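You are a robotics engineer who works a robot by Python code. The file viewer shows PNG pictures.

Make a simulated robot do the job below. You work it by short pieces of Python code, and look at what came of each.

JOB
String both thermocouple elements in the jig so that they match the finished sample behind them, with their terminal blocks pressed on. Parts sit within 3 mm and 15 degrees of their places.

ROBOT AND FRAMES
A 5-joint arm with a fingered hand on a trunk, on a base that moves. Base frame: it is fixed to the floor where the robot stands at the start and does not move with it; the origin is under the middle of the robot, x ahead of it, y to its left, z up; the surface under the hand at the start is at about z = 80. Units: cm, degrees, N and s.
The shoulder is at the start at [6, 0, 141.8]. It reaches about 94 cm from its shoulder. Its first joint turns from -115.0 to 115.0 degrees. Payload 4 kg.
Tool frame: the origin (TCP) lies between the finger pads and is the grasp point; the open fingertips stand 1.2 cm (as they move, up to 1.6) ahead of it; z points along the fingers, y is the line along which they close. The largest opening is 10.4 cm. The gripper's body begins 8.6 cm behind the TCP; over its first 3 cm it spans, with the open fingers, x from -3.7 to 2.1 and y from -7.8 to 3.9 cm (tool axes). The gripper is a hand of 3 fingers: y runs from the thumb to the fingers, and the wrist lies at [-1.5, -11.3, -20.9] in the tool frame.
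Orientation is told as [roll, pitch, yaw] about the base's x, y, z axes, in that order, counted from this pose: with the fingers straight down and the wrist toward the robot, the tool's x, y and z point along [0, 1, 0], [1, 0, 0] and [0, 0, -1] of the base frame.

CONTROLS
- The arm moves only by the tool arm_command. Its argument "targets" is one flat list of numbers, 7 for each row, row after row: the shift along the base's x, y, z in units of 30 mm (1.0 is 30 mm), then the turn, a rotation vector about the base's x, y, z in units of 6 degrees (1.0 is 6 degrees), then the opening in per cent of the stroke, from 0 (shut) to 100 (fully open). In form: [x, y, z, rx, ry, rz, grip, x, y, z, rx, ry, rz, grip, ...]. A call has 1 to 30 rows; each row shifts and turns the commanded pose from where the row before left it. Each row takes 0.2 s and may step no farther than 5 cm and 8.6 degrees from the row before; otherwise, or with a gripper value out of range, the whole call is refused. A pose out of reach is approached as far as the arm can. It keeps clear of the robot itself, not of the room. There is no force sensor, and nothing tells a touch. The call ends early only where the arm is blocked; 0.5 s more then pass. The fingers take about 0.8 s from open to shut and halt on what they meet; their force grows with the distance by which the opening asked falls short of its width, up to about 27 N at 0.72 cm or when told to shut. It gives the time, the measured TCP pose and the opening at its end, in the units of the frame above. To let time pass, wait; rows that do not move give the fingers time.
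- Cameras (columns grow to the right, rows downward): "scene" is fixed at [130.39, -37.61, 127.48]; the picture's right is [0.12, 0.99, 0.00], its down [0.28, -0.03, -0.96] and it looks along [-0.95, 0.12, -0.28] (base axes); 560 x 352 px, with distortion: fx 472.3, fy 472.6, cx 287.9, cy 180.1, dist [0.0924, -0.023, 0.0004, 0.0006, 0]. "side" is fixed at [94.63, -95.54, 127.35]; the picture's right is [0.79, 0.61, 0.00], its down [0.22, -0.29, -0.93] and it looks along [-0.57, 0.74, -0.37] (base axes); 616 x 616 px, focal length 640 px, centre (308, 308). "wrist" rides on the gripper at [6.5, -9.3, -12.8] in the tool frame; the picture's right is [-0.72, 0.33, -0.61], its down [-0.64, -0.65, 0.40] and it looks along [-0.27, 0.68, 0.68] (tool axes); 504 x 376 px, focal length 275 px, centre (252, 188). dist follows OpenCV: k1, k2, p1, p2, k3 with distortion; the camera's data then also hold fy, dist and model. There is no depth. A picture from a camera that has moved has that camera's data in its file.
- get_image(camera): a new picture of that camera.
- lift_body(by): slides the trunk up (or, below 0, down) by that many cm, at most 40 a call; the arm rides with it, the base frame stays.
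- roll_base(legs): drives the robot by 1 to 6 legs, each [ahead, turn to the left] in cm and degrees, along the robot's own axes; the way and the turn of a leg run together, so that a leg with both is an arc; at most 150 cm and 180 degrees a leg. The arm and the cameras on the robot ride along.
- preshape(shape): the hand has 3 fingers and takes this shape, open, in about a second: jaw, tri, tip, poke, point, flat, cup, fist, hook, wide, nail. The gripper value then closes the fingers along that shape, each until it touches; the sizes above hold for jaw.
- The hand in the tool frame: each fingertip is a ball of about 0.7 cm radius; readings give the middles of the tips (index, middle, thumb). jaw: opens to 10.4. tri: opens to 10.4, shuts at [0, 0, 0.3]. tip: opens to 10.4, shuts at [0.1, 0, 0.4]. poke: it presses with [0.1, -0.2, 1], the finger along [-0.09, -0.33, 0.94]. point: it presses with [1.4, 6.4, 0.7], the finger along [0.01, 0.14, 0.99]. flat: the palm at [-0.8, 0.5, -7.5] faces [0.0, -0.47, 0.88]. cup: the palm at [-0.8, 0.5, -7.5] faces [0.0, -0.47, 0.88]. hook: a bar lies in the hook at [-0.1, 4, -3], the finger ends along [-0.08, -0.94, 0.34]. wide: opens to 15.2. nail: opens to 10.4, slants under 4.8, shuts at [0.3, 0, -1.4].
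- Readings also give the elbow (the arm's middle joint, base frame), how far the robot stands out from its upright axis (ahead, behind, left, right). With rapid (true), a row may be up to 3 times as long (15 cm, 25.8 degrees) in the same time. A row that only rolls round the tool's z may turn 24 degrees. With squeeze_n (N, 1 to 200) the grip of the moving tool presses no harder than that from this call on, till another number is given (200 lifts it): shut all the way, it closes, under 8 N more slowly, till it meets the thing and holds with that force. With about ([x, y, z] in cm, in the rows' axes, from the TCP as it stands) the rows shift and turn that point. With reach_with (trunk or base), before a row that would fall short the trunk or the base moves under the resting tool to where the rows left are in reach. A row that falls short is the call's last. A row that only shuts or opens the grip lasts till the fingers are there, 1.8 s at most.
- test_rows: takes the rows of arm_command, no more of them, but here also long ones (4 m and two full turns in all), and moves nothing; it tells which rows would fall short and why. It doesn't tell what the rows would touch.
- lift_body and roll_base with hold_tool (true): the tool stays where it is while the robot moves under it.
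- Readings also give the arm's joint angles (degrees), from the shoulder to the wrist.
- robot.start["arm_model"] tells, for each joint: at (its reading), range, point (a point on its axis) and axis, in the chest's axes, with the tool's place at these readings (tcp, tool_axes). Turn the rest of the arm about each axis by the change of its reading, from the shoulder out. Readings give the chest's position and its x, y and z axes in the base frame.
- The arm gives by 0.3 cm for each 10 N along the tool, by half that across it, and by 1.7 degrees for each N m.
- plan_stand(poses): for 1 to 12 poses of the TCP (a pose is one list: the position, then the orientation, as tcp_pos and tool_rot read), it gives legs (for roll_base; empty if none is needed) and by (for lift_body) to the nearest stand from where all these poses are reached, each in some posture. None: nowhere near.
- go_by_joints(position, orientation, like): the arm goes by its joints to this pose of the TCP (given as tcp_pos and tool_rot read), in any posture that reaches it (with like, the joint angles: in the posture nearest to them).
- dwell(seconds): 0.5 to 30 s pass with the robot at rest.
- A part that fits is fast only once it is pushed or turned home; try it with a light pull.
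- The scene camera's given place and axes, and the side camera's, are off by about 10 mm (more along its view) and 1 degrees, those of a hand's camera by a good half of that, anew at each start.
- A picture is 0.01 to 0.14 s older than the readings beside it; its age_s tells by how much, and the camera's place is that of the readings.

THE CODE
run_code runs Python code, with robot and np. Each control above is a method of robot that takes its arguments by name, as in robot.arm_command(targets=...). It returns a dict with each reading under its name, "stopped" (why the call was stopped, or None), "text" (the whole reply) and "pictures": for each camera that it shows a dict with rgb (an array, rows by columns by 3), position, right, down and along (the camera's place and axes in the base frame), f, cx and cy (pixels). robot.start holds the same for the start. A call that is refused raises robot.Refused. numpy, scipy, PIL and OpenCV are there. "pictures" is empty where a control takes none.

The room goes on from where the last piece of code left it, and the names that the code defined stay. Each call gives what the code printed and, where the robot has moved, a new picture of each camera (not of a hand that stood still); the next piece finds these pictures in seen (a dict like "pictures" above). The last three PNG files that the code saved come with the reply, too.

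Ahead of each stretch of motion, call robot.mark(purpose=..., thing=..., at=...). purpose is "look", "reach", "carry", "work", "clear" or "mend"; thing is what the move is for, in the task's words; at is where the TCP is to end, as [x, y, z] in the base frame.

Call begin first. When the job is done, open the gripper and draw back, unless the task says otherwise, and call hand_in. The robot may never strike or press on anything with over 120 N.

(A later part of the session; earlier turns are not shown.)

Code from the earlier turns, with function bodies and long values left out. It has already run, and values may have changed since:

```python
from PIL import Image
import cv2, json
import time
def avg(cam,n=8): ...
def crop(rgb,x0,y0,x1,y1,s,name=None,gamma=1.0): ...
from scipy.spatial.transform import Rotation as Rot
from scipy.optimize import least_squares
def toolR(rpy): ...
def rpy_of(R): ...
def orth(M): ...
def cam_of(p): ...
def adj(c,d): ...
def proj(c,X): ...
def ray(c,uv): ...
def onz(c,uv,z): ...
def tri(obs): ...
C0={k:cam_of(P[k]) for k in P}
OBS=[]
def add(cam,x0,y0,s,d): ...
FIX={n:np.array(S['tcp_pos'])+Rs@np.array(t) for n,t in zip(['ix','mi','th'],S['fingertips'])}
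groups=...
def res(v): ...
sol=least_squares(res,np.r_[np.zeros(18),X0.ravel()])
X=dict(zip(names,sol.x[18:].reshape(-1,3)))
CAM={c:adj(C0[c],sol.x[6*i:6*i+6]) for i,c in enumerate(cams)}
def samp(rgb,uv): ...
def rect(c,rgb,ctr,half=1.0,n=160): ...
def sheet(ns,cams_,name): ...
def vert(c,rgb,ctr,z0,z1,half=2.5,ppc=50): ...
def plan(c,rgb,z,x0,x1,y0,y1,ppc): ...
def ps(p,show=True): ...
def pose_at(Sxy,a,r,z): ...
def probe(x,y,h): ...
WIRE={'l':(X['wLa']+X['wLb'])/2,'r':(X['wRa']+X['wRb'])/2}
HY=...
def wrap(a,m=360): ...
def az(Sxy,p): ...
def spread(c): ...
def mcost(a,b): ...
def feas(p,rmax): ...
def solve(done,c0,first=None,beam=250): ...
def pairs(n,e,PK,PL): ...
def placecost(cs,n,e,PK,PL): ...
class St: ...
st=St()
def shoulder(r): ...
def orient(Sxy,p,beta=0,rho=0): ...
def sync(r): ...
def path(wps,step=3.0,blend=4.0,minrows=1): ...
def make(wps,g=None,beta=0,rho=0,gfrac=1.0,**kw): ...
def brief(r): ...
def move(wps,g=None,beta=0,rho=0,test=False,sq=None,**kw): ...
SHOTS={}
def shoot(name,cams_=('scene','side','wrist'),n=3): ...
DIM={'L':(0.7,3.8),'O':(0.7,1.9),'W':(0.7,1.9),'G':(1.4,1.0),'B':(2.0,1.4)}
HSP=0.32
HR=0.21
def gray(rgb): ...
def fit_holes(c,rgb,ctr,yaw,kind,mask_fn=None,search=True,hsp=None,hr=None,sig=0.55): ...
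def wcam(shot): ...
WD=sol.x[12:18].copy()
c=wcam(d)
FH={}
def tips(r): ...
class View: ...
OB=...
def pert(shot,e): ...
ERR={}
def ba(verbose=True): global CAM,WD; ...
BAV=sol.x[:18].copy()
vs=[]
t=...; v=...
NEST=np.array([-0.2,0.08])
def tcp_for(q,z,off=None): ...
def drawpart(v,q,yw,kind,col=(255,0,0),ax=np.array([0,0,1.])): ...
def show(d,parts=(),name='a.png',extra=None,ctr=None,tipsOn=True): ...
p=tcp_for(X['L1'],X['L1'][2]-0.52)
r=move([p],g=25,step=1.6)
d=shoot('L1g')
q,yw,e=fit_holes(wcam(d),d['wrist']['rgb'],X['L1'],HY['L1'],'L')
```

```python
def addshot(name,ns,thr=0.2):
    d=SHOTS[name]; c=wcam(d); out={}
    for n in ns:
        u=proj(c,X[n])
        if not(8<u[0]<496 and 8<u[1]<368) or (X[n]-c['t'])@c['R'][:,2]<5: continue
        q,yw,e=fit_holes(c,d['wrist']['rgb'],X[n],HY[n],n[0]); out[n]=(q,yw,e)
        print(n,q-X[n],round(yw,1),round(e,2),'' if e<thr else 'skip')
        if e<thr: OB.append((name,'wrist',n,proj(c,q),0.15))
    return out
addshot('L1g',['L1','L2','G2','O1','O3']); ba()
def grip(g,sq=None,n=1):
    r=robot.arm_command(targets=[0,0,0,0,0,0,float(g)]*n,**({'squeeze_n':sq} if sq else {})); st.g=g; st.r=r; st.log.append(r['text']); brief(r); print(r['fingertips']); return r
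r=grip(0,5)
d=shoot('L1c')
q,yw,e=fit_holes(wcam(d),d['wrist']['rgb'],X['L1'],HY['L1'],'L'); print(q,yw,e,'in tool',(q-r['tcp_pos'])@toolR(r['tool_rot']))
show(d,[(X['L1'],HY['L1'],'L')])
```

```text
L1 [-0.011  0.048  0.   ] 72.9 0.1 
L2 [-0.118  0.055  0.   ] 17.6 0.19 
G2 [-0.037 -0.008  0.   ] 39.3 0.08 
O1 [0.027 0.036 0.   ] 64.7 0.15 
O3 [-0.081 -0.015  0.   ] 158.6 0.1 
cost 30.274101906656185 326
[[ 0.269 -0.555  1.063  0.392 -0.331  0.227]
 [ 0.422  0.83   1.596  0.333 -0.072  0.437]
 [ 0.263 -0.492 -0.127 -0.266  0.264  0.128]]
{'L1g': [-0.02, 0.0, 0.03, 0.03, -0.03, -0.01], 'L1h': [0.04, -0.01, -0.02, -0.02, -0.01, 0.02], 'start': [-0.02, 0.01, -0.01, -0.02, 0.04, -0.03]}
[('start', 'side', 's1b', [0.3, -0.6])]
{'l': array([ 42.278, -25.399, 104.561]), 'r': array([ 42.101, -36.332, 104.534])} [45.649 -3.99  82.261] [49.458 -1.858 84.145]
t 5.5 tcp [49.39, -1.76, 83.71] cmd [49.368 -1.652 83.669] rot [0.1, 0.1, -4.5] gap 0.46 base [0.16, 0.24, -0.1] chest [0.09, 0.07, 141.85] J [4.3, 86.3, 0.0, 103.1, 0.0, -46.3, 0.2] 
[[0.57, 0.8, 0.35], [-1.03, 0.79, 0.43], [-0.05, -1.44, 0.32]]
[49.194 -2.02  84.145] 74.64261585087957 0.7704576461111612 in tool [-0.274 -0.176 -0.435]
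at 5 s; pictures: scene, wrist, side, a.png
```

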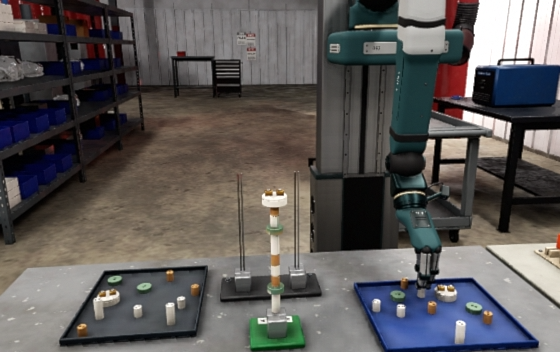

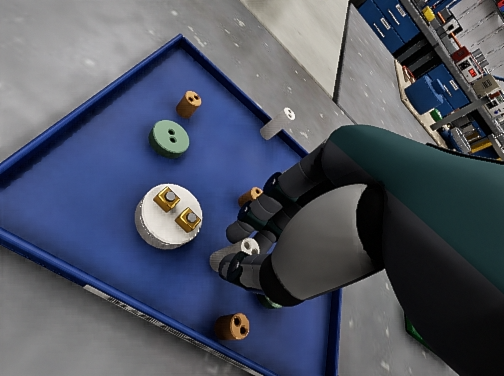

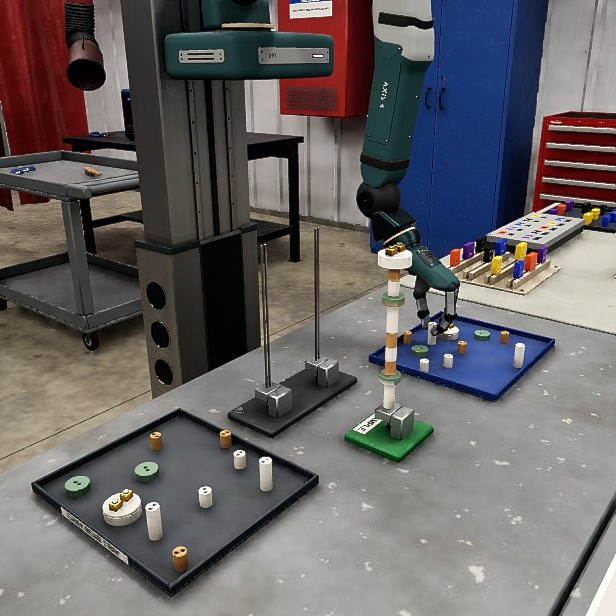

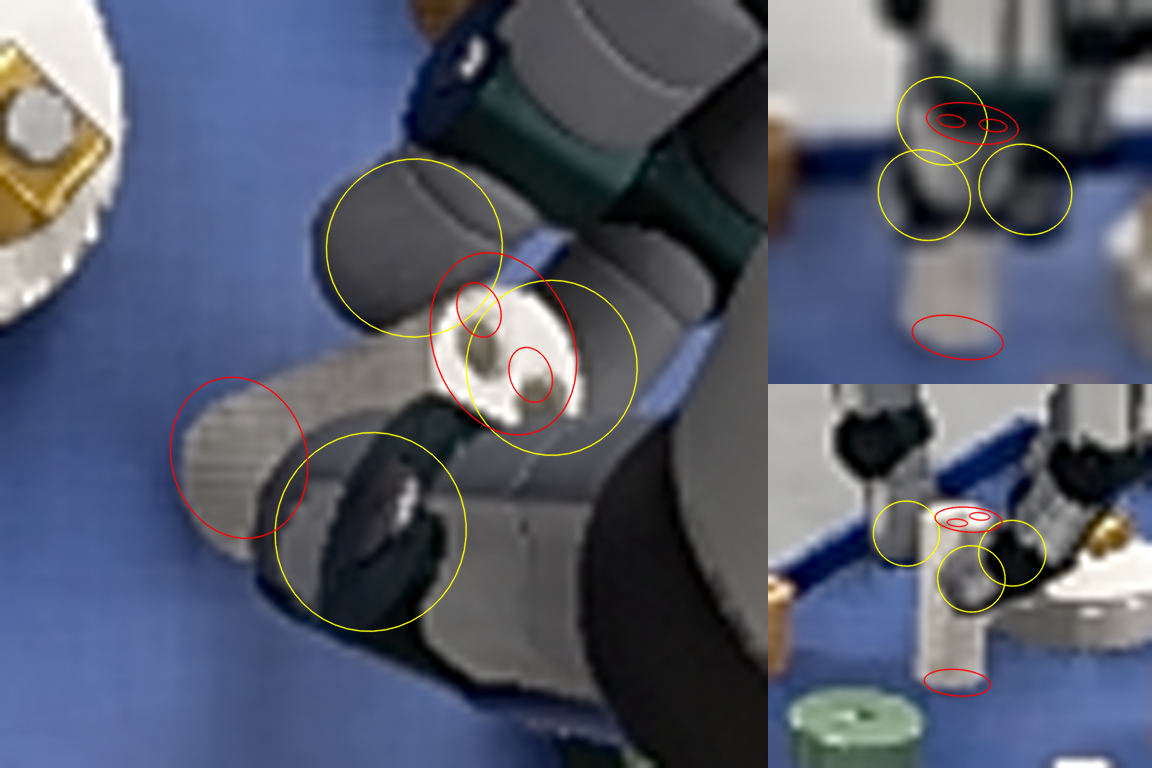

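```python
from scipy.ndimage import map_coordinates
def frame(tilt,yaw): return Rot.from_rotvec(np.radians([tilt[0],tilt[1],0])).as_matrix()@Rot.from_euler('z',yaw,degrees=True).as_matrix()
def edge_model(kind,P6,c,holes):
    # P6: bottom centre (3), tilt about x,y (deg), yaw. returns local points, local tangents, local outward dirs, labels
    r_,h=DIM[kind]; F=frame(P6[3:5],P6[5]); cl=(c['t']-P6[:3])@F; ppc=c['f']/np.linalg.norm(cl)
    a0=np.arctan2(cl[1],cl[0]); da=np.arccos(r_/np.hypot(cl[0],cl[1])); pts=[];tg=[];out=[];lab=[]
    def arc(cx,rr,z,a,b,l,sg=1):
        n=max(4,int(abs(b-a)*rr*ppc/1.2)); t=a+(b-a)*(np.arange(n)+.5)/n; u=np.stack([np.cos(t),np.sin(t),0*t],1)
        pts.append(u*rr+[cx,0,z]); tg.append(np.stack([-np.sin(t),np.cos(t),0*t],1)); out.append(u*sg); lab.extend([l]*n)
    arc(0,r_,h,0,2*np.pi,'top'); arc(0,r_,0,a0-da*0.9,a0+da*0.9,'bot')
    for s in (1,-1):
        n=max(3,int(h*ppc/1.0)); z=0.12+(h-0.24)*(np.arange(n)+.5)/n; u=np.array([np.cos(a0+s*da),np.sin(a0+s*da),0])
        pts.append(u*r_+z[:,None]*[0,0,1]); tg.append(np.tile([0,0,1.],(n,1))); out.append(np.tile(u,(n,1))); lab.extend(['side']*n)
    if holes and kind!='B':
        for s in (1,-1): arc(s*HSP,HR,h,0,2*np.pi,'hole')
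    return np.vstack(pts),np.vstack(tg),np.vstack(out),np.array(lab)
def toW(P6,L): return L@frame(P6[3:5],P6[5]).T+P6[:3]
def measure(img,uv,nrm,rng,lab=None):
    s=np.arange(-rng-1,rng+1.01,0.25); tn=np.stack([-nrm[:,1],nrm[:,0]],1); prof=0
    for k in (-0.6,0,0.6):
        q=uv[:,None]+nrm[:,None]*s[None,:,None]+tn[:,None]*k
        prof=prof+samp(img,q)/3
    dp=prof[:,4:]-prof[:,:-4]; g=np.linalg.norm(dp,axis=-1); sm=s[2:-2]
    if lab is not None:
        lum=dp.mean(-1); g=np.where((lab=='hole')[:,None]&(lum<0),0,g); g=np.where((lab=='top')[:,None]&(lum>0)&TOPBRIGHT[0],0,g)
    k=np.argmax((g*np.exp(-0.5*(sm/(rng*0.9))**2))[:,1:-1],1)+1; i=np.arange(len(k))
    for _ in range(3): k=np.clip(k+(g[i,k+1]>g[i,k])*1-((g[i,k-1]>g[i,k])&(g[i,k+1]<=g[i,k]))*1,1,len(sm)-2)
    a,b,c_=g[i,k-1],g[i,k],g[i,k+1]; off=np.clip(0.5*(a-c_)/(a-2*b+c_-1e-9),-1,1)*0.25
    return sm[k]+off,b,(b>=a)&(b>=c_)
TOPBRIGHT=[True]
THUMB={}
def polymask(poly,uv): return np.array([cv2.pointPolygonTest(np.array(poly,np.float32),(float(a),float(b)),True)>-1.2 for a,b in uv])
def occl_fixed(c,W,r,kind):
    T=tips(r); R=toolR(r['tool_rot']); bad=np.zeros(len(W),bool); balls=[(t,0.95) for t in T]
    for i,t in enumerate(T):
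        s=1 if i<2 else -1
        balls+=[(t+R@np.array([0,s*1.2,-0.9]),1.1),(t+R@np.array([0,s*2.0,-2.2]),1.1)] if i<2 else [(t+R@np.array([0,-0.6,-1.1]),1.0),(t+R@np.array([0,-1.0,-2.3]),1.1)]
    d_=W-c['t']; L=np.linalg.norm(d_,axis=1); d_/=L[:,None]
    for b,rr in balls:
        s=(b-c['t'])@d_.T; dist=np.linalg.norm(c['t']+d_*s[:,None]-b,axis=1); bad|=(dist<rr+0.05)&((s<L+0.4)|(dist<rr-0.1))
    return bad
def shotcam(d,k,e=None):
    if k!='wrist': return CAM[k]
    c=wcam(d)
    if e is not None:
        fn,Rr=pert(d,e); c['t']=fn(c['t']); c['R']=Rr@c['R']
    return c
BIAS={}
def fit_part(d,kind,P6,thumb=None,use=('wrist','scene','side'),prior=(0.3,0.3,0.15,3,3,10),wires=None,e0=None,rngs=(2.5,1.8,1.3,1.0),verbose=True,esig=(.07,.07,.05,.15,.15,.15),P0=None,holes=True):
    P6=np.array(P6,float); P0=P6.copy() if P0 is None else np.array(P0); e=np.zeros(6) if e0 is None else np.array(e0)
    keys=[(k,l) for k in use for l in ('top','bot','side','hole')]; bias=np.zeros(len(keys))
    for rng in rngs:
        M=[]
        for k in use:
            c=shotcam(d,k,e); L,T,O,lab=edge_model(kind,P6,c,k=='wrist' and holes); W=toW(P6,L); F=frame(P6[3:5],P6[5])
            uv=proj(c,W); t2=proj(c,W+T@F.T*0.01)-uv; t2/=np.linalg.norm(t2,axis=1)[:,None]; n=np.stack([-t2[:,1],t2[:,0]],1)
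            n*=np.sign(((proj(c,W+O@F.T*0.01)-uv)*n).sum(1))[:,None]
            ok=np.ones(len(W),bool)
            if k=='wrist':
                if thumb is not None: ok&=~polymask(thumb,uv)
            else: ok&=~occl_fixed(c,W,d['r'],kind)&(lab!='top')
            off,g,pk=measure(d[k]['rgb'],uv,n,rng if k=='wrist' else min(rng,1.6),lab); ok&=pk&(g>12)
            sg=(0.22+6/np.maximum(g,1))*np.where(lab=='bot',1.6,1)
            M.append((k,L[ok],(uv+n*off[:,None])[ok],n[ok],sg[ok],np.array([keys.index((k,l)) for l in lab[ok]],int),lab[ok]))
        WM=wire_meas(d,shotcam(d,'wrist',e),wires,P6,kind,thumb,rng) if wires else None
        def f(v):
            r=[]
            for k,L,uv,n,sg,bi,lab in M:
                if len(L): r.append((((proj(shotcam(d,k,v[6:12]),toW(v[:6],L))-uv)*n).sum(1)+v[12:][bi]+np.array([BIAS.get((kind,k,l),0) for l in lab]))/sg)
            if WM is not None and len(WM[0]): r.append(((proj(shotcam(d,'wrist',v[6:12]),WM[0])-WM[1])*WM[2]).sum(1)/WM[3])
            r+=[(v[:6]-P0)/prior,v[6:12]/esig,v[12:]/0.15]
            return np.concatenate(r)
        s_=least_squares(f,np.r_[P6,e,bias],loss='cauchy',f_scale=1.5,x_scale=np.r_[.05,.05,.05,1,1,3,[.05]*3,[.1]*3,[.1]*len(keys)]); P6,e,bias=s_.x[:6],s_.x[6:12],s_.x[12:]
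    sd=np.sqrt(np.diag(np.linalg.inv(s_.jac.T@s_.jac)))[:6]
    if verbose: print('P6',P6,'sd',sd,'e',e,'n',[len(m[1]) for m in M],None if WM is None else len(WM[0]),{keys[i]:round(float(b),2) for i,b in enumerate(bias) if abs(b)>0.08})
    return dict(P6=P6,e=e,M=M,sd=sd,WM=WM,kind=kind,bias=dict(zip(keys,bias)))
def showfit(d,ft,name='a.png',wires=None,raw=True):
    P6=ft['P6']; kind=ft['kind']; r_,h=DIM[kind]; rows=[]; big=kind in 'GB'
    ctr=toW(P6,np.array([0,0,h/2-(0.6 if wires else 0)]))
    for ov in ([1,0] if raw else [1]):
        vs=[]
        for k,hf,s in (('wrist',50 if big or kind=='L' else 40,5 if big or kind=='L' else 6),('scene',18,14),('side',25,10)):
            c=shotcam(d,k,ft['e']); v=View(d[k]['rgb'],c,ctr,hf,s,0.8)
            if ov:
                L,T,O,lab=edge_model(kind,P6,c,k=='wrist')
                t=np.linspace(0,2*np.pi,48); u=np.stack([np.cos(t),np.sin(t),0*t],1)
                for z in (0,h): v.line(toW(P6,u*r_+[0,0,z]))
                for sgn in (1,-1):
                    if kind!='B': v.line(toW(P6,u*HR+[sgn*HSP,0,h]))
                    else: v.line(toW(P6,u*0.27+[sgn*0.88,0,h+0.8]))
                    v.line(toW(P6,u*HR+[sgn*HSP,0,0]),(255,0,255))
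                if wires:
                    for a,b in wire_lines(wires): v.line(np.array([a,a+(b-a)*0.25]),(0,255,255))
                for m in ft['M']:
                    if m[0]==k:
                        for q in v.px(m[2]): cv2.circle(v.a,(int(q[0]),int(q[1])),1,(0,255,0),-1)
                if k=='wrist' and ft['WM'] is not None:
                    for q in v.px(ft['WM'][1]): cv2.circle(v.a,(int(q[0]),int(q[1])),1,(255,255,0),-1)
            vs.append(cv2.resize(v.a,(500,500),interpolation=cv2.INTER_AREA) if v.a.shape[0]!=500 else v.a)
        rows.append(np.hstack(vs))
    Image.fromarray(np.vstack(rows)).save(name)
v=View(d['wrist']['rgb'],wcam(d),np.array(d['r']['tcp_pos'])-[0,0,1],48,8); print(v.x0,v.y0)
THUMB['bead']=[(v.x0+a/8,v.y0+b/8) for a,b in [(255,570),(255,500),(285,445),(340,412),(400,405),(435,395),(475,405),(500,425),(560,422),(680,412),(768,300),(768,768),(500,768)]]
P6=np.r_[X['L1']-[0,0,3.8],0,0,71]
f0=fit_part(SHOTS['L1g'],'L',P6,thumb=[(v.x0+a/8,v.y0+b/8) for a,b in [(210,700),(210,590),(260,520),(400,495),(660,495),(700,768)]])
f1=fit_part(d,'L',P6+[-.2,-.15,0,0,0,0],thumb=THUMB['bead'],prior=(.3,.3,.05,3,3,10))
showfit(SHOTS['L1g'],f0,'a.png',raw=False); showfit(d,f1,'b.png')
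```

```text
187 202
P6 [49.534 -1.947 80.523 -0.838 -0.889 71.804] sd [0.025 0.042 0.042 0.328 0.347 1.205] e [-0.036 -0.013  0.261 -0.03   0.076 -0.002] n [173, 14, 39] None {('wrist', 'bot'): -0.11, ('wrist', 'hole'): -0.27, ('scene', 'side'): -0.19, ('side', 'side'): -0.13}
P6 [49.329 -1.95  80.47  -0.794 -2.428 78.091] sd [0.02  0.029 0.039 0.307 0.33  1.394] e [ 0.013  0.018  0.023  0.001  0.001 -0.001] n [119, 19, 30] None {('wrist', 'top'): -0.16, ('wrist', 'side'): -0.3, ('wrist', 'hole'): -0.14, ('side', 'bot'): -0.14}
at 5 s; pictures: a.png, b.png
```

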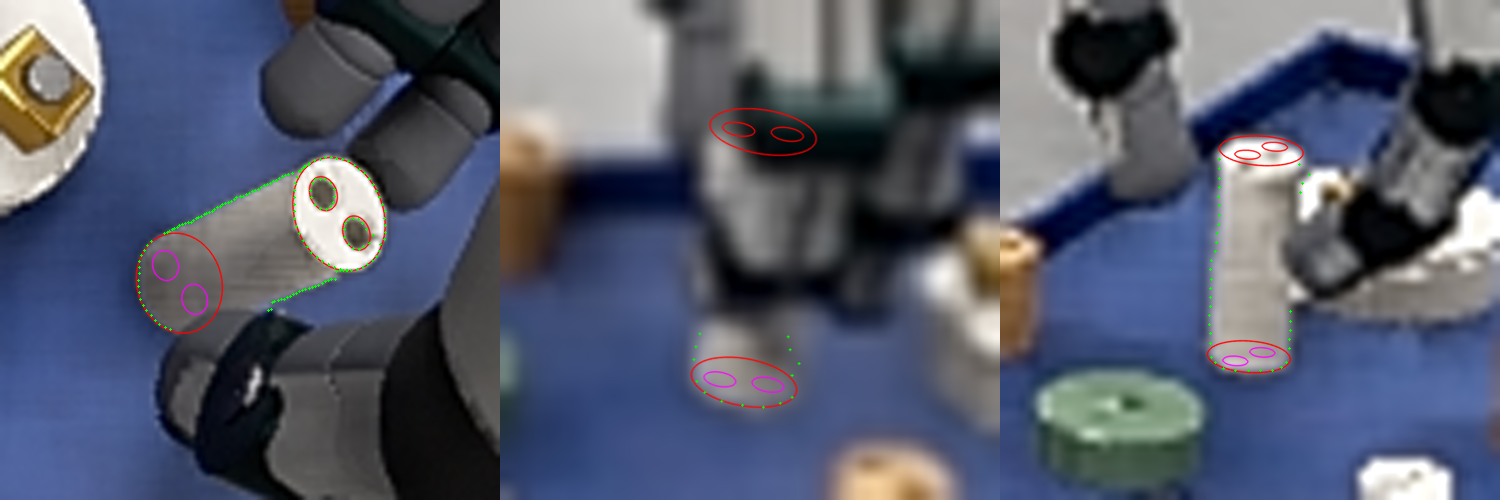

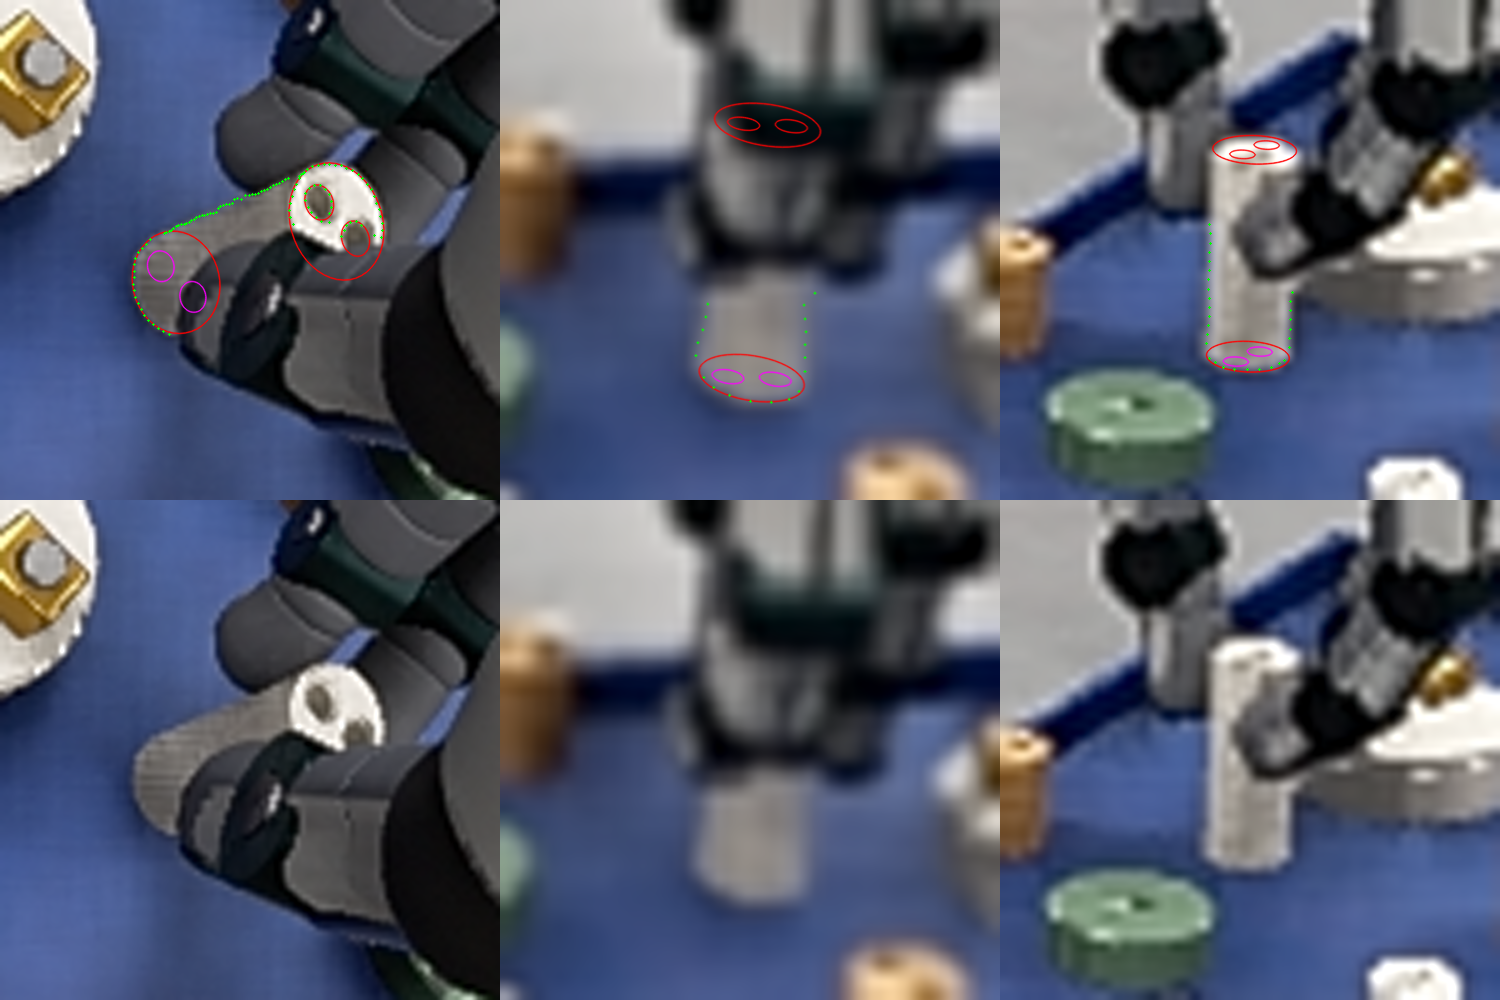

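```python
def rob(r,k=1.5): return np.sign(r)*k*np.sqrt(np.log1p((r/k)**2))
def fit_part(d,kind,P6,thumb=None,use=('wrist','scene','side'),prior=(0.3,0.3,0.15,3,3,10),wires=None,e0=None,rngs=(2.5,1.8,1.3,1.0),verbose=True,esig=(.07,.07,.05,.15,.15,.15),P0=None,holes=True,bsig=0.12,free=False):
    P6=np.array(P6,float); P0=P6.copy() if P0 is None else np.array(P0); e=np.zeros(6) if e0 is None else np.array(e0)
    keys=[(k,l) for k in use for l in ('top','bot','side','hole')]; bias=np.zeros(len(keys))
    for rng in rngs:
        M=[]
        for k in use:
            c=shotcam(d,k,e); L,T,O,lab=edge_model(kind,P6,c,k=='wrist' and holes); W=toW(P6,L); F=frame(P6[3:5],P6[5])
            uv=proj(c,W); t2=proj(c,W+T@F.T*0.01)-uv; t2/=np.linalg.norm(t2,axis=1)[:,None]; n=np.stack([-t2[:,1],t2[:,0]],1)
            n*=np.sign(((proj(c,W+O@F.T*0.01)-uv)*n).sum(1))[:,None]
            ok=np.ones(len(W),bool)
            if k=='wrist':
                if thumb is not None: ok&=~polymask(thumb,uv)
            elif not free: ok&=~occl_fixed(c,W,d['r'],kind)&(lab!='top')
            off,g,pk=measure(d[k]['rgb'],uv,n,rng if k=='wrist' else min(rng,1.6),lab); ok&=pk&(g>12)
            sg=(0.25+6/np.maximum(g,1))*np.where(lab=='bot',1.5,1)*(1.3 if k=='wrist' else 1)
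            M.append((k,L[ok],(uv+n*off[:,None])[ok],n[ok],sg[ok],np.array([keys.index((k,l)) for l in lab[ok]],int),lab[ok],np.array([BIAS.get((kind,k,l),0) for l in lab[ok]])))
        WM=wire_meas(d,shotcam(d,'wrist',e),wires,P6,kind,thumb,rng) if wires else None
        def f(v):
            r=[]; cw=shotcam(d,'wrist',v[6:12])
            for k,L,uv,n,sg,bi,lab,b0 in M:
                if len(L): r.append(rob((((proj(cw if k=='wrist' else CAM[k],toW(v[:6],L))-uv)*n).sum(1)+v[12:][bi]+b0)/sg))
            if WM is not None and len(WM[0]): r.append(rob(((proj(cw,WM[0])-WM[1])*WM[2]).sum(1)/WM[3]))
            r+=[(v[:6]-P0)/prior,v[6:12]/esig,v[12:]/bsig]
            return np.concatenate(r)
        s_=least_squares(f,np.r_[P6,e,bias],x_scale=np.r_[.05,.05,.05,1,1,3,[.05]*3,[.1]*3,[.1]*len(keys)]); P6,e,bias=s_.x[:6],s_.x[6:12],s_.x[12:]
    sd=np.sqrt(np.diag(np.linalg.inv(s_.jac.T@s_.jac)))[:6]
    if verbose: print('P6',P6,'sd',sd,'e',e,'n',[len(m[1]) for m in M],None if WM is None else len(WM[0]),{keys[i]:round(float(b),2) for i,b in enumerate(bias) if abs(b)>0.08})
    return dict(P6=P6,e=e,M=M,sd=sd,WM=WM,kind=kind,bias=dict(zip(keys,bias)))
for s,n in [('L1h','L1'),('L1h','L2'),('L1h','O1'),('L1h','O2'),('L1h','O3'),('L1h','W2'),('L1h','G2'),('L1h','B1'),('L1g','O1'),('L1g','O3'),('L1g','G2'),('L1g','B1')]:
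    k=n[0]; z=X['O1'][2]-1.9; print(s,n,end=' ')
    ft=fit_part(SHOTS[s],k,np.r_[X[n][:2],z,0,0,HY[n]],use=('wrist',),prior=(.3,.3,.01,.01,.01,10),bsig=2,esig=[.001]*6,verbose=False)
    c=wcam(SHOTS[s]); print(ft['P6'][:2]-X[n][:2],round(ft['P6'][5],1),'ppc',round(c['f']/((X[n]-c['t'])@c['R'][:,2]),1),{a[1]:round(float(b),2) for a,b in ft['bias'].items()})
for n in ['L3','L4','O4','O5','O6','W3','W4','G3','G4','B2']:
    k=n[0]; ft=fit_part(SHOTS['start'],k,np.r_[X[n][:2],z,0,0,HY[n]],use=('side','scene'),prior=(.3,.3,.01,.01,.01,10),bsig=2,esig=[.001]*6,verbose=False,free=True)
    print(n,ft['P6'][:2]-X[n][:2],{a:round(float(b),2) for a,b in ft['bias'].items() if a[1]!='hole'})
```

```text
L1h L1 [-0.043  0.007] 70.1 ppc 13.6 {'top': 0.04, 'bot': -0.65, 'side': -0.0, 'hole': -0.31}
L1h L2 [-0.056  0.022] 13.0 ppc 9.2 {'top': 0.05, 'bot': -0.91, 'side': 0.04, 'hole': -0.29}
L1h O1 [-0.055  0.019] 65.0 ppc 13.9 {'top': -0.07, 'bot': -0.84, 'side': -0.33, 'hole': -0.17}
L1h O2 [-0.036  0.005] 26.2 ppc 10.9 {'top': -0.06, 'bot': -0.85, 'side': -0.35, 'hole': -0.16}
L1h O3 [-0.034  0.006] 158.8 ppc 10.9 {'top': -0.16, 'bot': -0.85, 'side': -0.25, 'hole': -0.22}
L1h W2 [-0.041  0.002] 73.7 ppc 10.0 {'top': 0.06, 'bot': -0.62, 'side': -0.08, 'hole': -0.25}
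L1h G2 [-0.048  0.008] 38.0 ppc 11.7 {'top': -0.25, 'bot': -0.62, 'side': -0.54, 'hole': 0.06}
L1h B1 [-0.108  0.005] 77.0 ppc 13.7 {'top': -0.15, 'bot': -0.67, 'side': -0.18, 'hole': 0.0}
L1g O1 [0.006 0.047] 64.5 ppc 17.0 {'top': -0.13, 'bot': -1.02, 'side': -0.25, 'hole': -0.11}
L1g O3 [-0.055 -0.006] 156.9 ppc 12.7 {'top': -0.12, 'bot': -0.94, 'side': -0.25, 'hole': -0.12}
L1g G2 [-0.045 -0.   ] 40.2 ppc 13.8 {'top': -0.34, 'bot': -0.89, 'side': -0.54, 'hole': -0.08}
L1g B1 [-0.077  0.008] 76.8 ppc 16.7 {'top': -0.37, 'bot': -1.1, 'side': -0.41, 'hole': 0.0}
L3 [ 0.052 -0.042] {('side', 'top'): 0.22, ('side', 'bot'): -0.96, ('side', 'side'): -0.01, ('scene', 'top'): 0.12, ('scene', 'bot'): -0.95, ('scene', 'side'): 0.09}
L4 [-0.005 -0.023] {('side', 'top'): 0.14, ('side', 'bot'): -1.03, ('side', 'side'): -0.03, ('scene', 'top'): 0.34, ('scene', 'bot'): -0.65, ('scene', 'side'): 0.09}
O4 [ 0.019 -0.039] {('side', 'top'): 0.57, ('side', 'bot'): 0.15, ('side', 'side'): 0.65, ('scene', 'top'): 0.37, ('scene', 'bot'): 0.11, ('scene', 'side'): 0.18}
O5 [ 0.037 -0.069] {('side', 'top'): 0.14, ('side', 'bot'): -0.5, ('side', 'side'): 0.2, ('scene', 'top'): 0.41, ('scene', 'bot'): -0.51, ('scene', 'side'): 0.34}
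O6 [ 0.039 -0.03 ] {('side', 'top'): 0.44, ('side', 'bot'): -0.31, ('side', 'side'): 0.52, ('scene', 'top'): 0.33, ('scene', 'bot'): 0.3, ('scene', 'side'): 0.3}
W3 [ 0.026 -0.05 ] {('side', 'top'): 0.15, ('side', 'bot'): -0.96, ('side', 'side'): -0.04, ('scene', 'top'): 0.15, ('scene', 'bot'): -0.73, ('scene', 'side'): 0.0}
W4 [ 0.022 -0.042] {('side', 'top'): 0.11, ('side', 'bot'): -0.83, ('side', 'side'): -0.07, ('scene', 'top'): 0.11, ('scene', 'bot'): -0.88, ('scene', 'side'): -0.1}
G3 [ 0.027 -0.028] {('side', 'top'): 0.6, ('side', 'bot'): 0.33, ('side', 'side'): 0.54, ('scene', 'top'): 0.42, ('scene', 'bot'): 0.03, ('scene', 'side'): 0.19}
G4 [ 0.044 -0.036] {('side', 'top'): 0.6, ('side', 'bot'): 0.1, ('side', 'side'): 0.57, ('scene', 'top'): 0.31, ('scene', 'bot'): -0.14, ('scene', 'side'): 0.05}
B2 [ 0.142 -0.099] {('side', 'top'): 0.09, ('side', 'bot'): -0.92, ('side', 'side'): -0.13, ('scene', 'top'): 0.27, ('scene', 'bot'): -0.48, ('scene', 'side'): 0.3}
at 5 s; pictures: none, as the robot has not moved
```

```python
robot.mark(purpose='carry',thing='long white bead to the left element',at=[42.3,-25.4,105.5])
r=move([st.p+[0,0,5],[st.p[0]-3,st.p[1],111.5]],step=3.2)
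d=shoot('L1u')
def carry_pose(P6,r0,r1):
    Ra,Rb=toolR(r0['tool_rot']),toolR(r1['tool_rot']); T=Rb@Ra.T
    return pack(T@(P6[:3]-r0['tcp_pos'])+r1['tcp_pos'],T@frame(P6[3:5],P6[5]))
def pack(p,F):
    z=F[:,2]; ax=np.cross([0,0,1],z); s=np.linalg.norm(ax); rv=ax/(s+1e-12)*np.arcsin(s); G=Rot.from_rotvec(rv).as_matrix().T@F
    return np.r_[p,np.degrees(rv[:2]),np.degrees(np.arctan2(G[1,0],G[0,0]))]
P6=carry_pose(f1['P6'],SHOTS['L1c']['r'],r)
f2=fit_part(d,'L',P6,thumb=THUMB['bead'],esig=(.1,.1,.1,.15,.15,.15)); print(P6)
showfit(d,f2,'a.png')
```

```text
t 8.1 tcp [46.26, -1.64, 111.68] cmd [ 46.368  -1.652 111.5  ] rot [-0.1, -0.1, -4.4] gap 0.62 base [0.16, 0.24, -0.1] chest [0.08, 0.07, 141.85] J [4.5, 34.6, 0.0, 140.7, 0.0, -32.5, -0.2] 
P6 [ 46.335  -1.988 108.253  -4.36   -5.883  88.517] sd [0.024 0.038 0.024 0.361 0.424 3.89 ] e [-0.039  0.131 -0.073  0.008  0.044 -0.006] n [90, 18, 35] None {('wrist', 'top'): 0.13}
[ 46.21   -1.842 108.441  -1.004  -2.614  78.194]
at 8 s; pictures: scene, wrist, side, a.png
```

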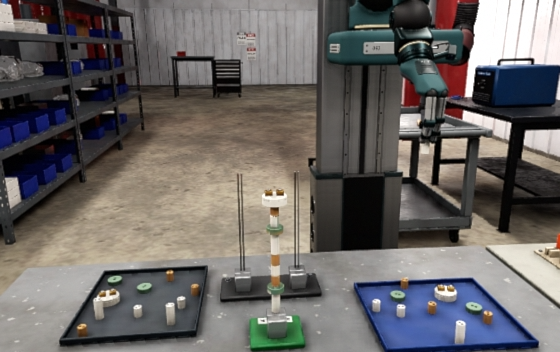

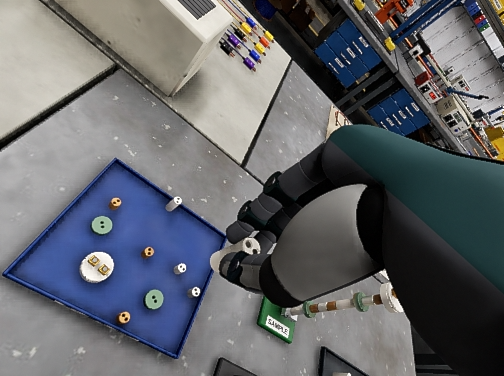

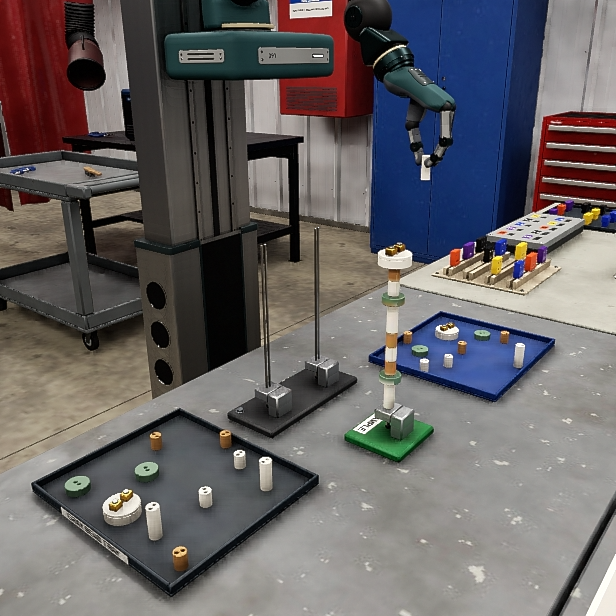

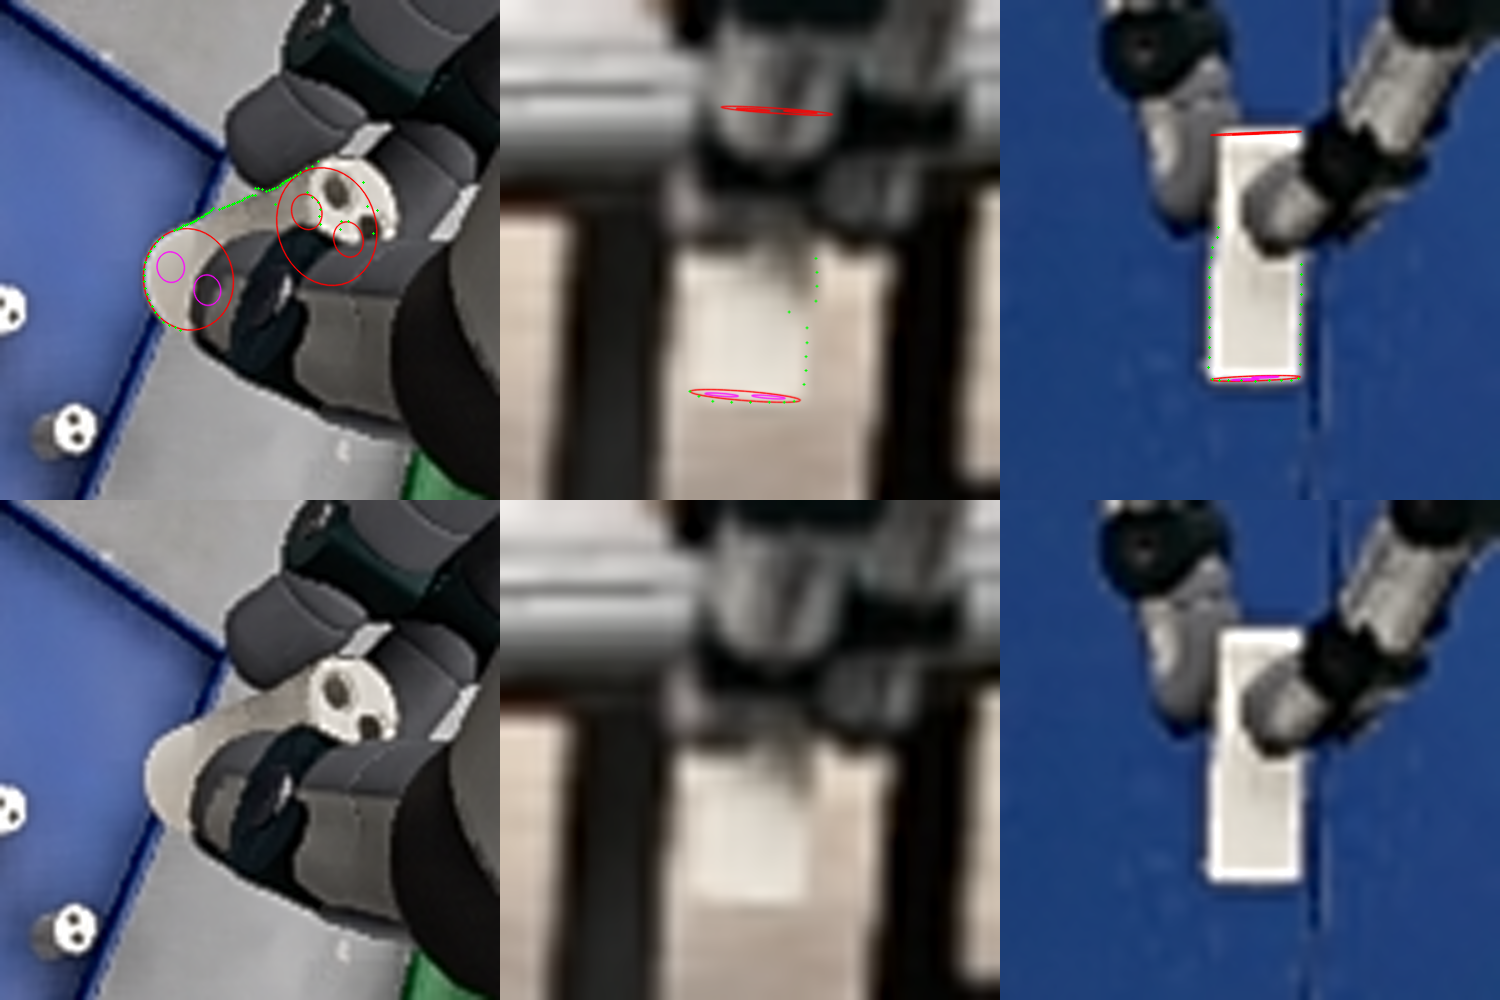

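```python
def grid(rgb,x0,y0,x1,y1,s,step=5,gamma=0.8):
    a=crop(rgb,x0,y0,x1,y1,s,None,gamma).copy()
    for x in range((x0//step+1)*step,x1,step):
        cv2.line(a,((x-x0)*s,0),((x-x0)*s,8),(255,255,0),1)
        if x%(2*step)==0: cv2.putText(a,str(x),((x-x0)*s-12,20),0,0.4,(255,255,0),1)
    for y in range((y0//step+1)*step,y1,step):
        cv2.line(a,(0,(y-y0)*s),(8,(y-y0)*s),(255,255,0),1)
        if y%(2*step)==0: cv2.putText(a,str(y),(10,(y-y0)*s+4),0,0.4,(255,255,0),1)
    return a
Image.fromarray(np.hstack([grid(SHOTS[s]['wrist']['rgb'],200,215,275,290,10) for s in ('L1c','L1u')])).save('a.png')
print(r['fingertips'],SHOTS['L1c']['r']['fingertips'])
print(SHOTS['L1c']['wrist']['position'],SHOTS['L1u']['wrist']['position'])
for s in ('start','L1h','L1g','L1c','L1u'):
    dd=SHOTS[s]; R=toolR(dd['r']['tool_rot']); c=cam_of(dd['wrist']); print(s,(c['t']-dd['r']['tcp_pos'])@R,Rot.from_matrix(R.T@c['R']).as_rotvec(degrees=True))
```

```text
[[0.7, 0.7, 0.4], [-1.03, 0.79, 0.43], [0.0, -1.28, 0.32]] [[0.57, 0.8, 0.35], [-1.03, 0.79, 0.43], [-0.05, -1.44, 0.32]]
[40.61  5.37 96.47] [ 37.51   5.41 124.5 ]
start [  6.396  -9.113 -12.834] [-38.767  47.864 134.482]
L1h [  6.405  -9.344 -12.843] [-38.821  47.868 134.416]
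L1g [  6.451  -9.335 -12.732] [-38.851  48.021 134.382]
L1c [  6.441  -9.335 -12.733] [-38.852  48.018 134.382]
L1u [  6.336  -9.243 -12.847] [-38.873  47.976 134.331]
at 8 s; pictures: a.png
```

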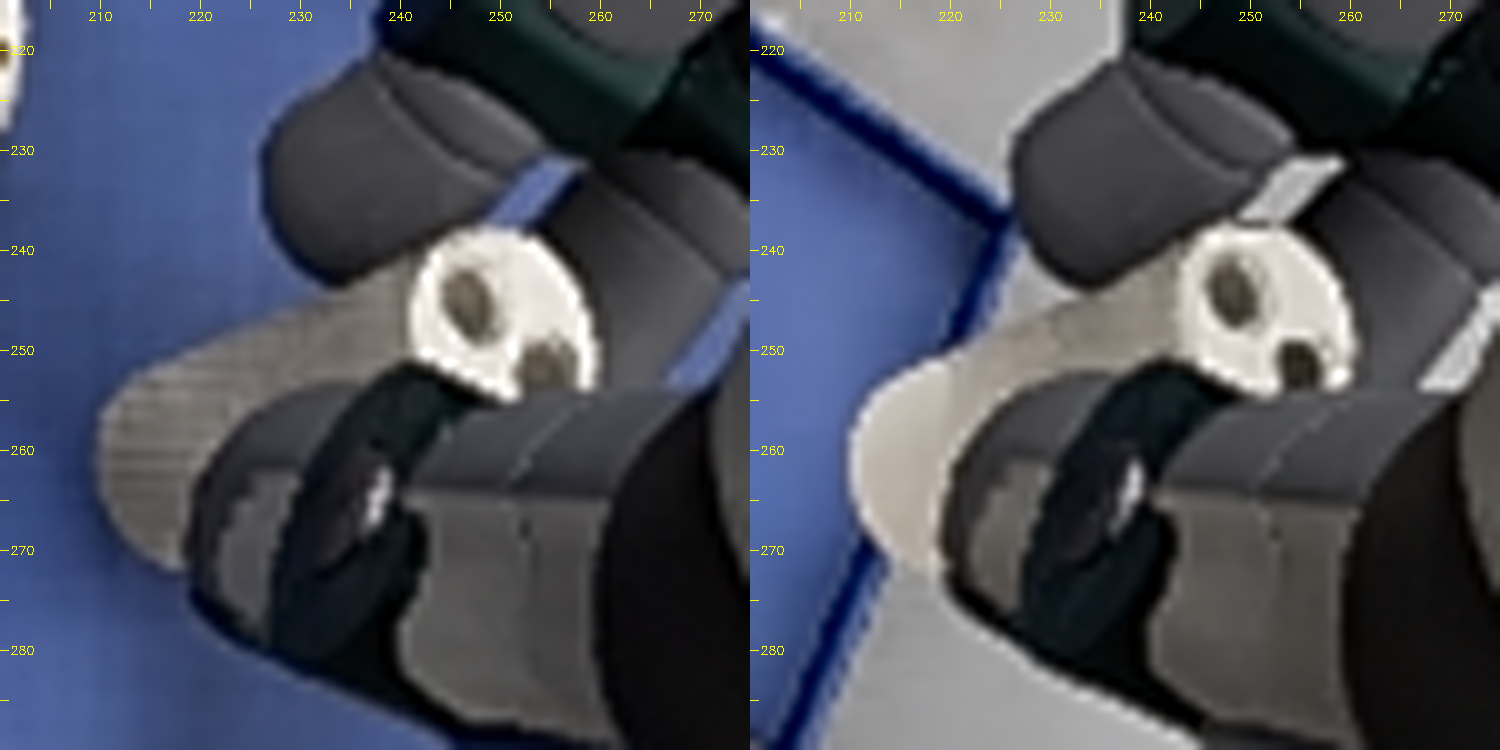

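```python
MT=np.array([6.41,-9.27,-12.81]); MR=Rot.from_rotvec([-38.83,47.94,134.40],degrees=True).as_matrix()
def toolpose(d):
    c=cam_of(d['wrist']); R=c['R']@MR.T; return c['t']-R@MT,R
def fixr(d):
    p,R=toolpose(d); r=dict(d['r']); r.setdefault('raw_tcp',r['tcp_pos']); r['tcp_pos']=p; r['tool_rot']=rpy_of(R); d['r']=r
for s in SHOTS:
    fixr(SHOTS[s]); print(s,SHOTS[s]['r']['tcp_pos'],SHOTS[s]['r']['raw_tcp'],SHOTS[s].get('cmd'),SHOTS[s]['r']['tool_rot'],rpy_of(SHOTS[s]['Rcmd']) if 'Rcmd' in SHOTS[s] else '')
def shoot(name,cams_=('scene','side','wrist'),n=3):
    d={c:avg(c,n) for c in cams_}; d['r']=st.r; d['cmd']=st.p.copy(); d['Rcmd']=orient(st.S,st.p,st.beta,st.rho); fixr(d); SHOTS[name]=d; return d
def pmask(poly,grow=1):
    m=np.zeros((376,504),np.uint8); cv2.fillPoly(m,[np.round(np.array(poly)-0.5).astype(np.int32)],1)
    return cv2.dilate(m,np.ones((2*grow+1,)*2,np.uint8))==0
THUMB['bead']=[(218.5,276),(218.5,266),(222,258),(228,254),(237,252.5),(241,251),(246,252),(250,254.5),(258,254),(272,253.5),(290,240),(290,300),(250,300)]
def top_init(d,kind,P6,thumb):
    h=DIM[kind][1]; top=toW(P6,np.array([0,0,h])); c=wcam(d)
    q,yw,e=fit_holes(c,d['wrist']['rgb'],top,P6[5],kind,mask_fn=pmask(thumb)); print('top shift',q-top,'yaw',round(yw,1),'err',round(e,2))
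    Q=P6.copy(); Q[:3]+=q-top; Q[5]=P6[5]+wrap(yw-P6[5],180); return Q
d=SHOTS['L1u']
P6=top_init(d,'L',carry_pose(f1['P6'],SHOTS['L1c']['r'],d['r']),THUMB['bead'])
f2=fit_part(d,'L',P6,thumb=THUMB['bead'],rngs=(1.5,1.3,1.0),esig=(.05,.05,.05,.1,.1,.1)); print(P6)
showfit(d,f2,'a.png',raw=False)
o=addshot('L1u',['L2','G1','G2','O1','O2','O3','W1','W2'],0.25)
v=View(d['wrist']['rgb'],wcam(d),(320,300),75,8,0.8); Image.fromarray(v.a).save('b.png')
```

```text
start [34.487  2.858 95.559] [34.37, 2.87, 95.49] None [  3.369 -28.123  -0.741] 
L1h [49.332 -1.861 88.995] [49.42, -1.86, 88.97] [49.46 -1.91 89.  ] [ 0.091  0.155 -4.607] [ 0.     0.    -4.593]
L1g [49.343 -1.713 83.633] [49.39, -1.76, 83.7] [49.368 -1.652 83.669] [ 0.104  0.036 -4.497] [ 0.     0.    -4.262]
L1c [49.342 -1.724 83.643] [49.39, -1.76, 83.71] [49.368 -1.652 83.669] [ 0.102  0.037 -4.497] [ 0.     0.    -4.262]
L1u [ 46.294  -1.721 111.729] [46.26, -1.64, 111.68] [ 46.368  -1.652 111.5  ] [-0.144 -0.14  -4.361] [ 0.     0.    -4.579]
top shift [ 0.066 -0.075  0.   ] yaw 72.9 err 0.08
P6 [ 46.358  -2.151 108.332  -0.03   -0.282  73.851] sd [0.018 0.024 0.023 0.267 0.305 1.673] e [-0.    -0.041  0.022 -0.008 -0.011 -0.   ] n [120, 27, 36] None {('wrist', 'hole'): -0.12, ('scene', 'side'): 0.49}
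[ 46.357  -2.037 108.558  -1.046  -2.588  72.889]
L2 [ 0.017 -0.147  0.   ] 12.6 0.16 
G1 [-0.116 -0.165  0.   ] 55.8 0.06 
G2 [-0.042 -0.097  0.   ] 40.8 0.07 
O1 [-0.084 -0.157  0.   ] 64.8 0.04 
O2 [-0.022 -0.17   0.   ] 25.2 0.06 
O3 [-0.018 -0.111  0.   ] 158.2 0.09 
W1 [-0.045 -0.229  0.   ] 41.4 0.07 
W2 [-0.052 -0.215  0.   ] 78.0 0.13
at 8 s; pictures: a.png, b.png
```

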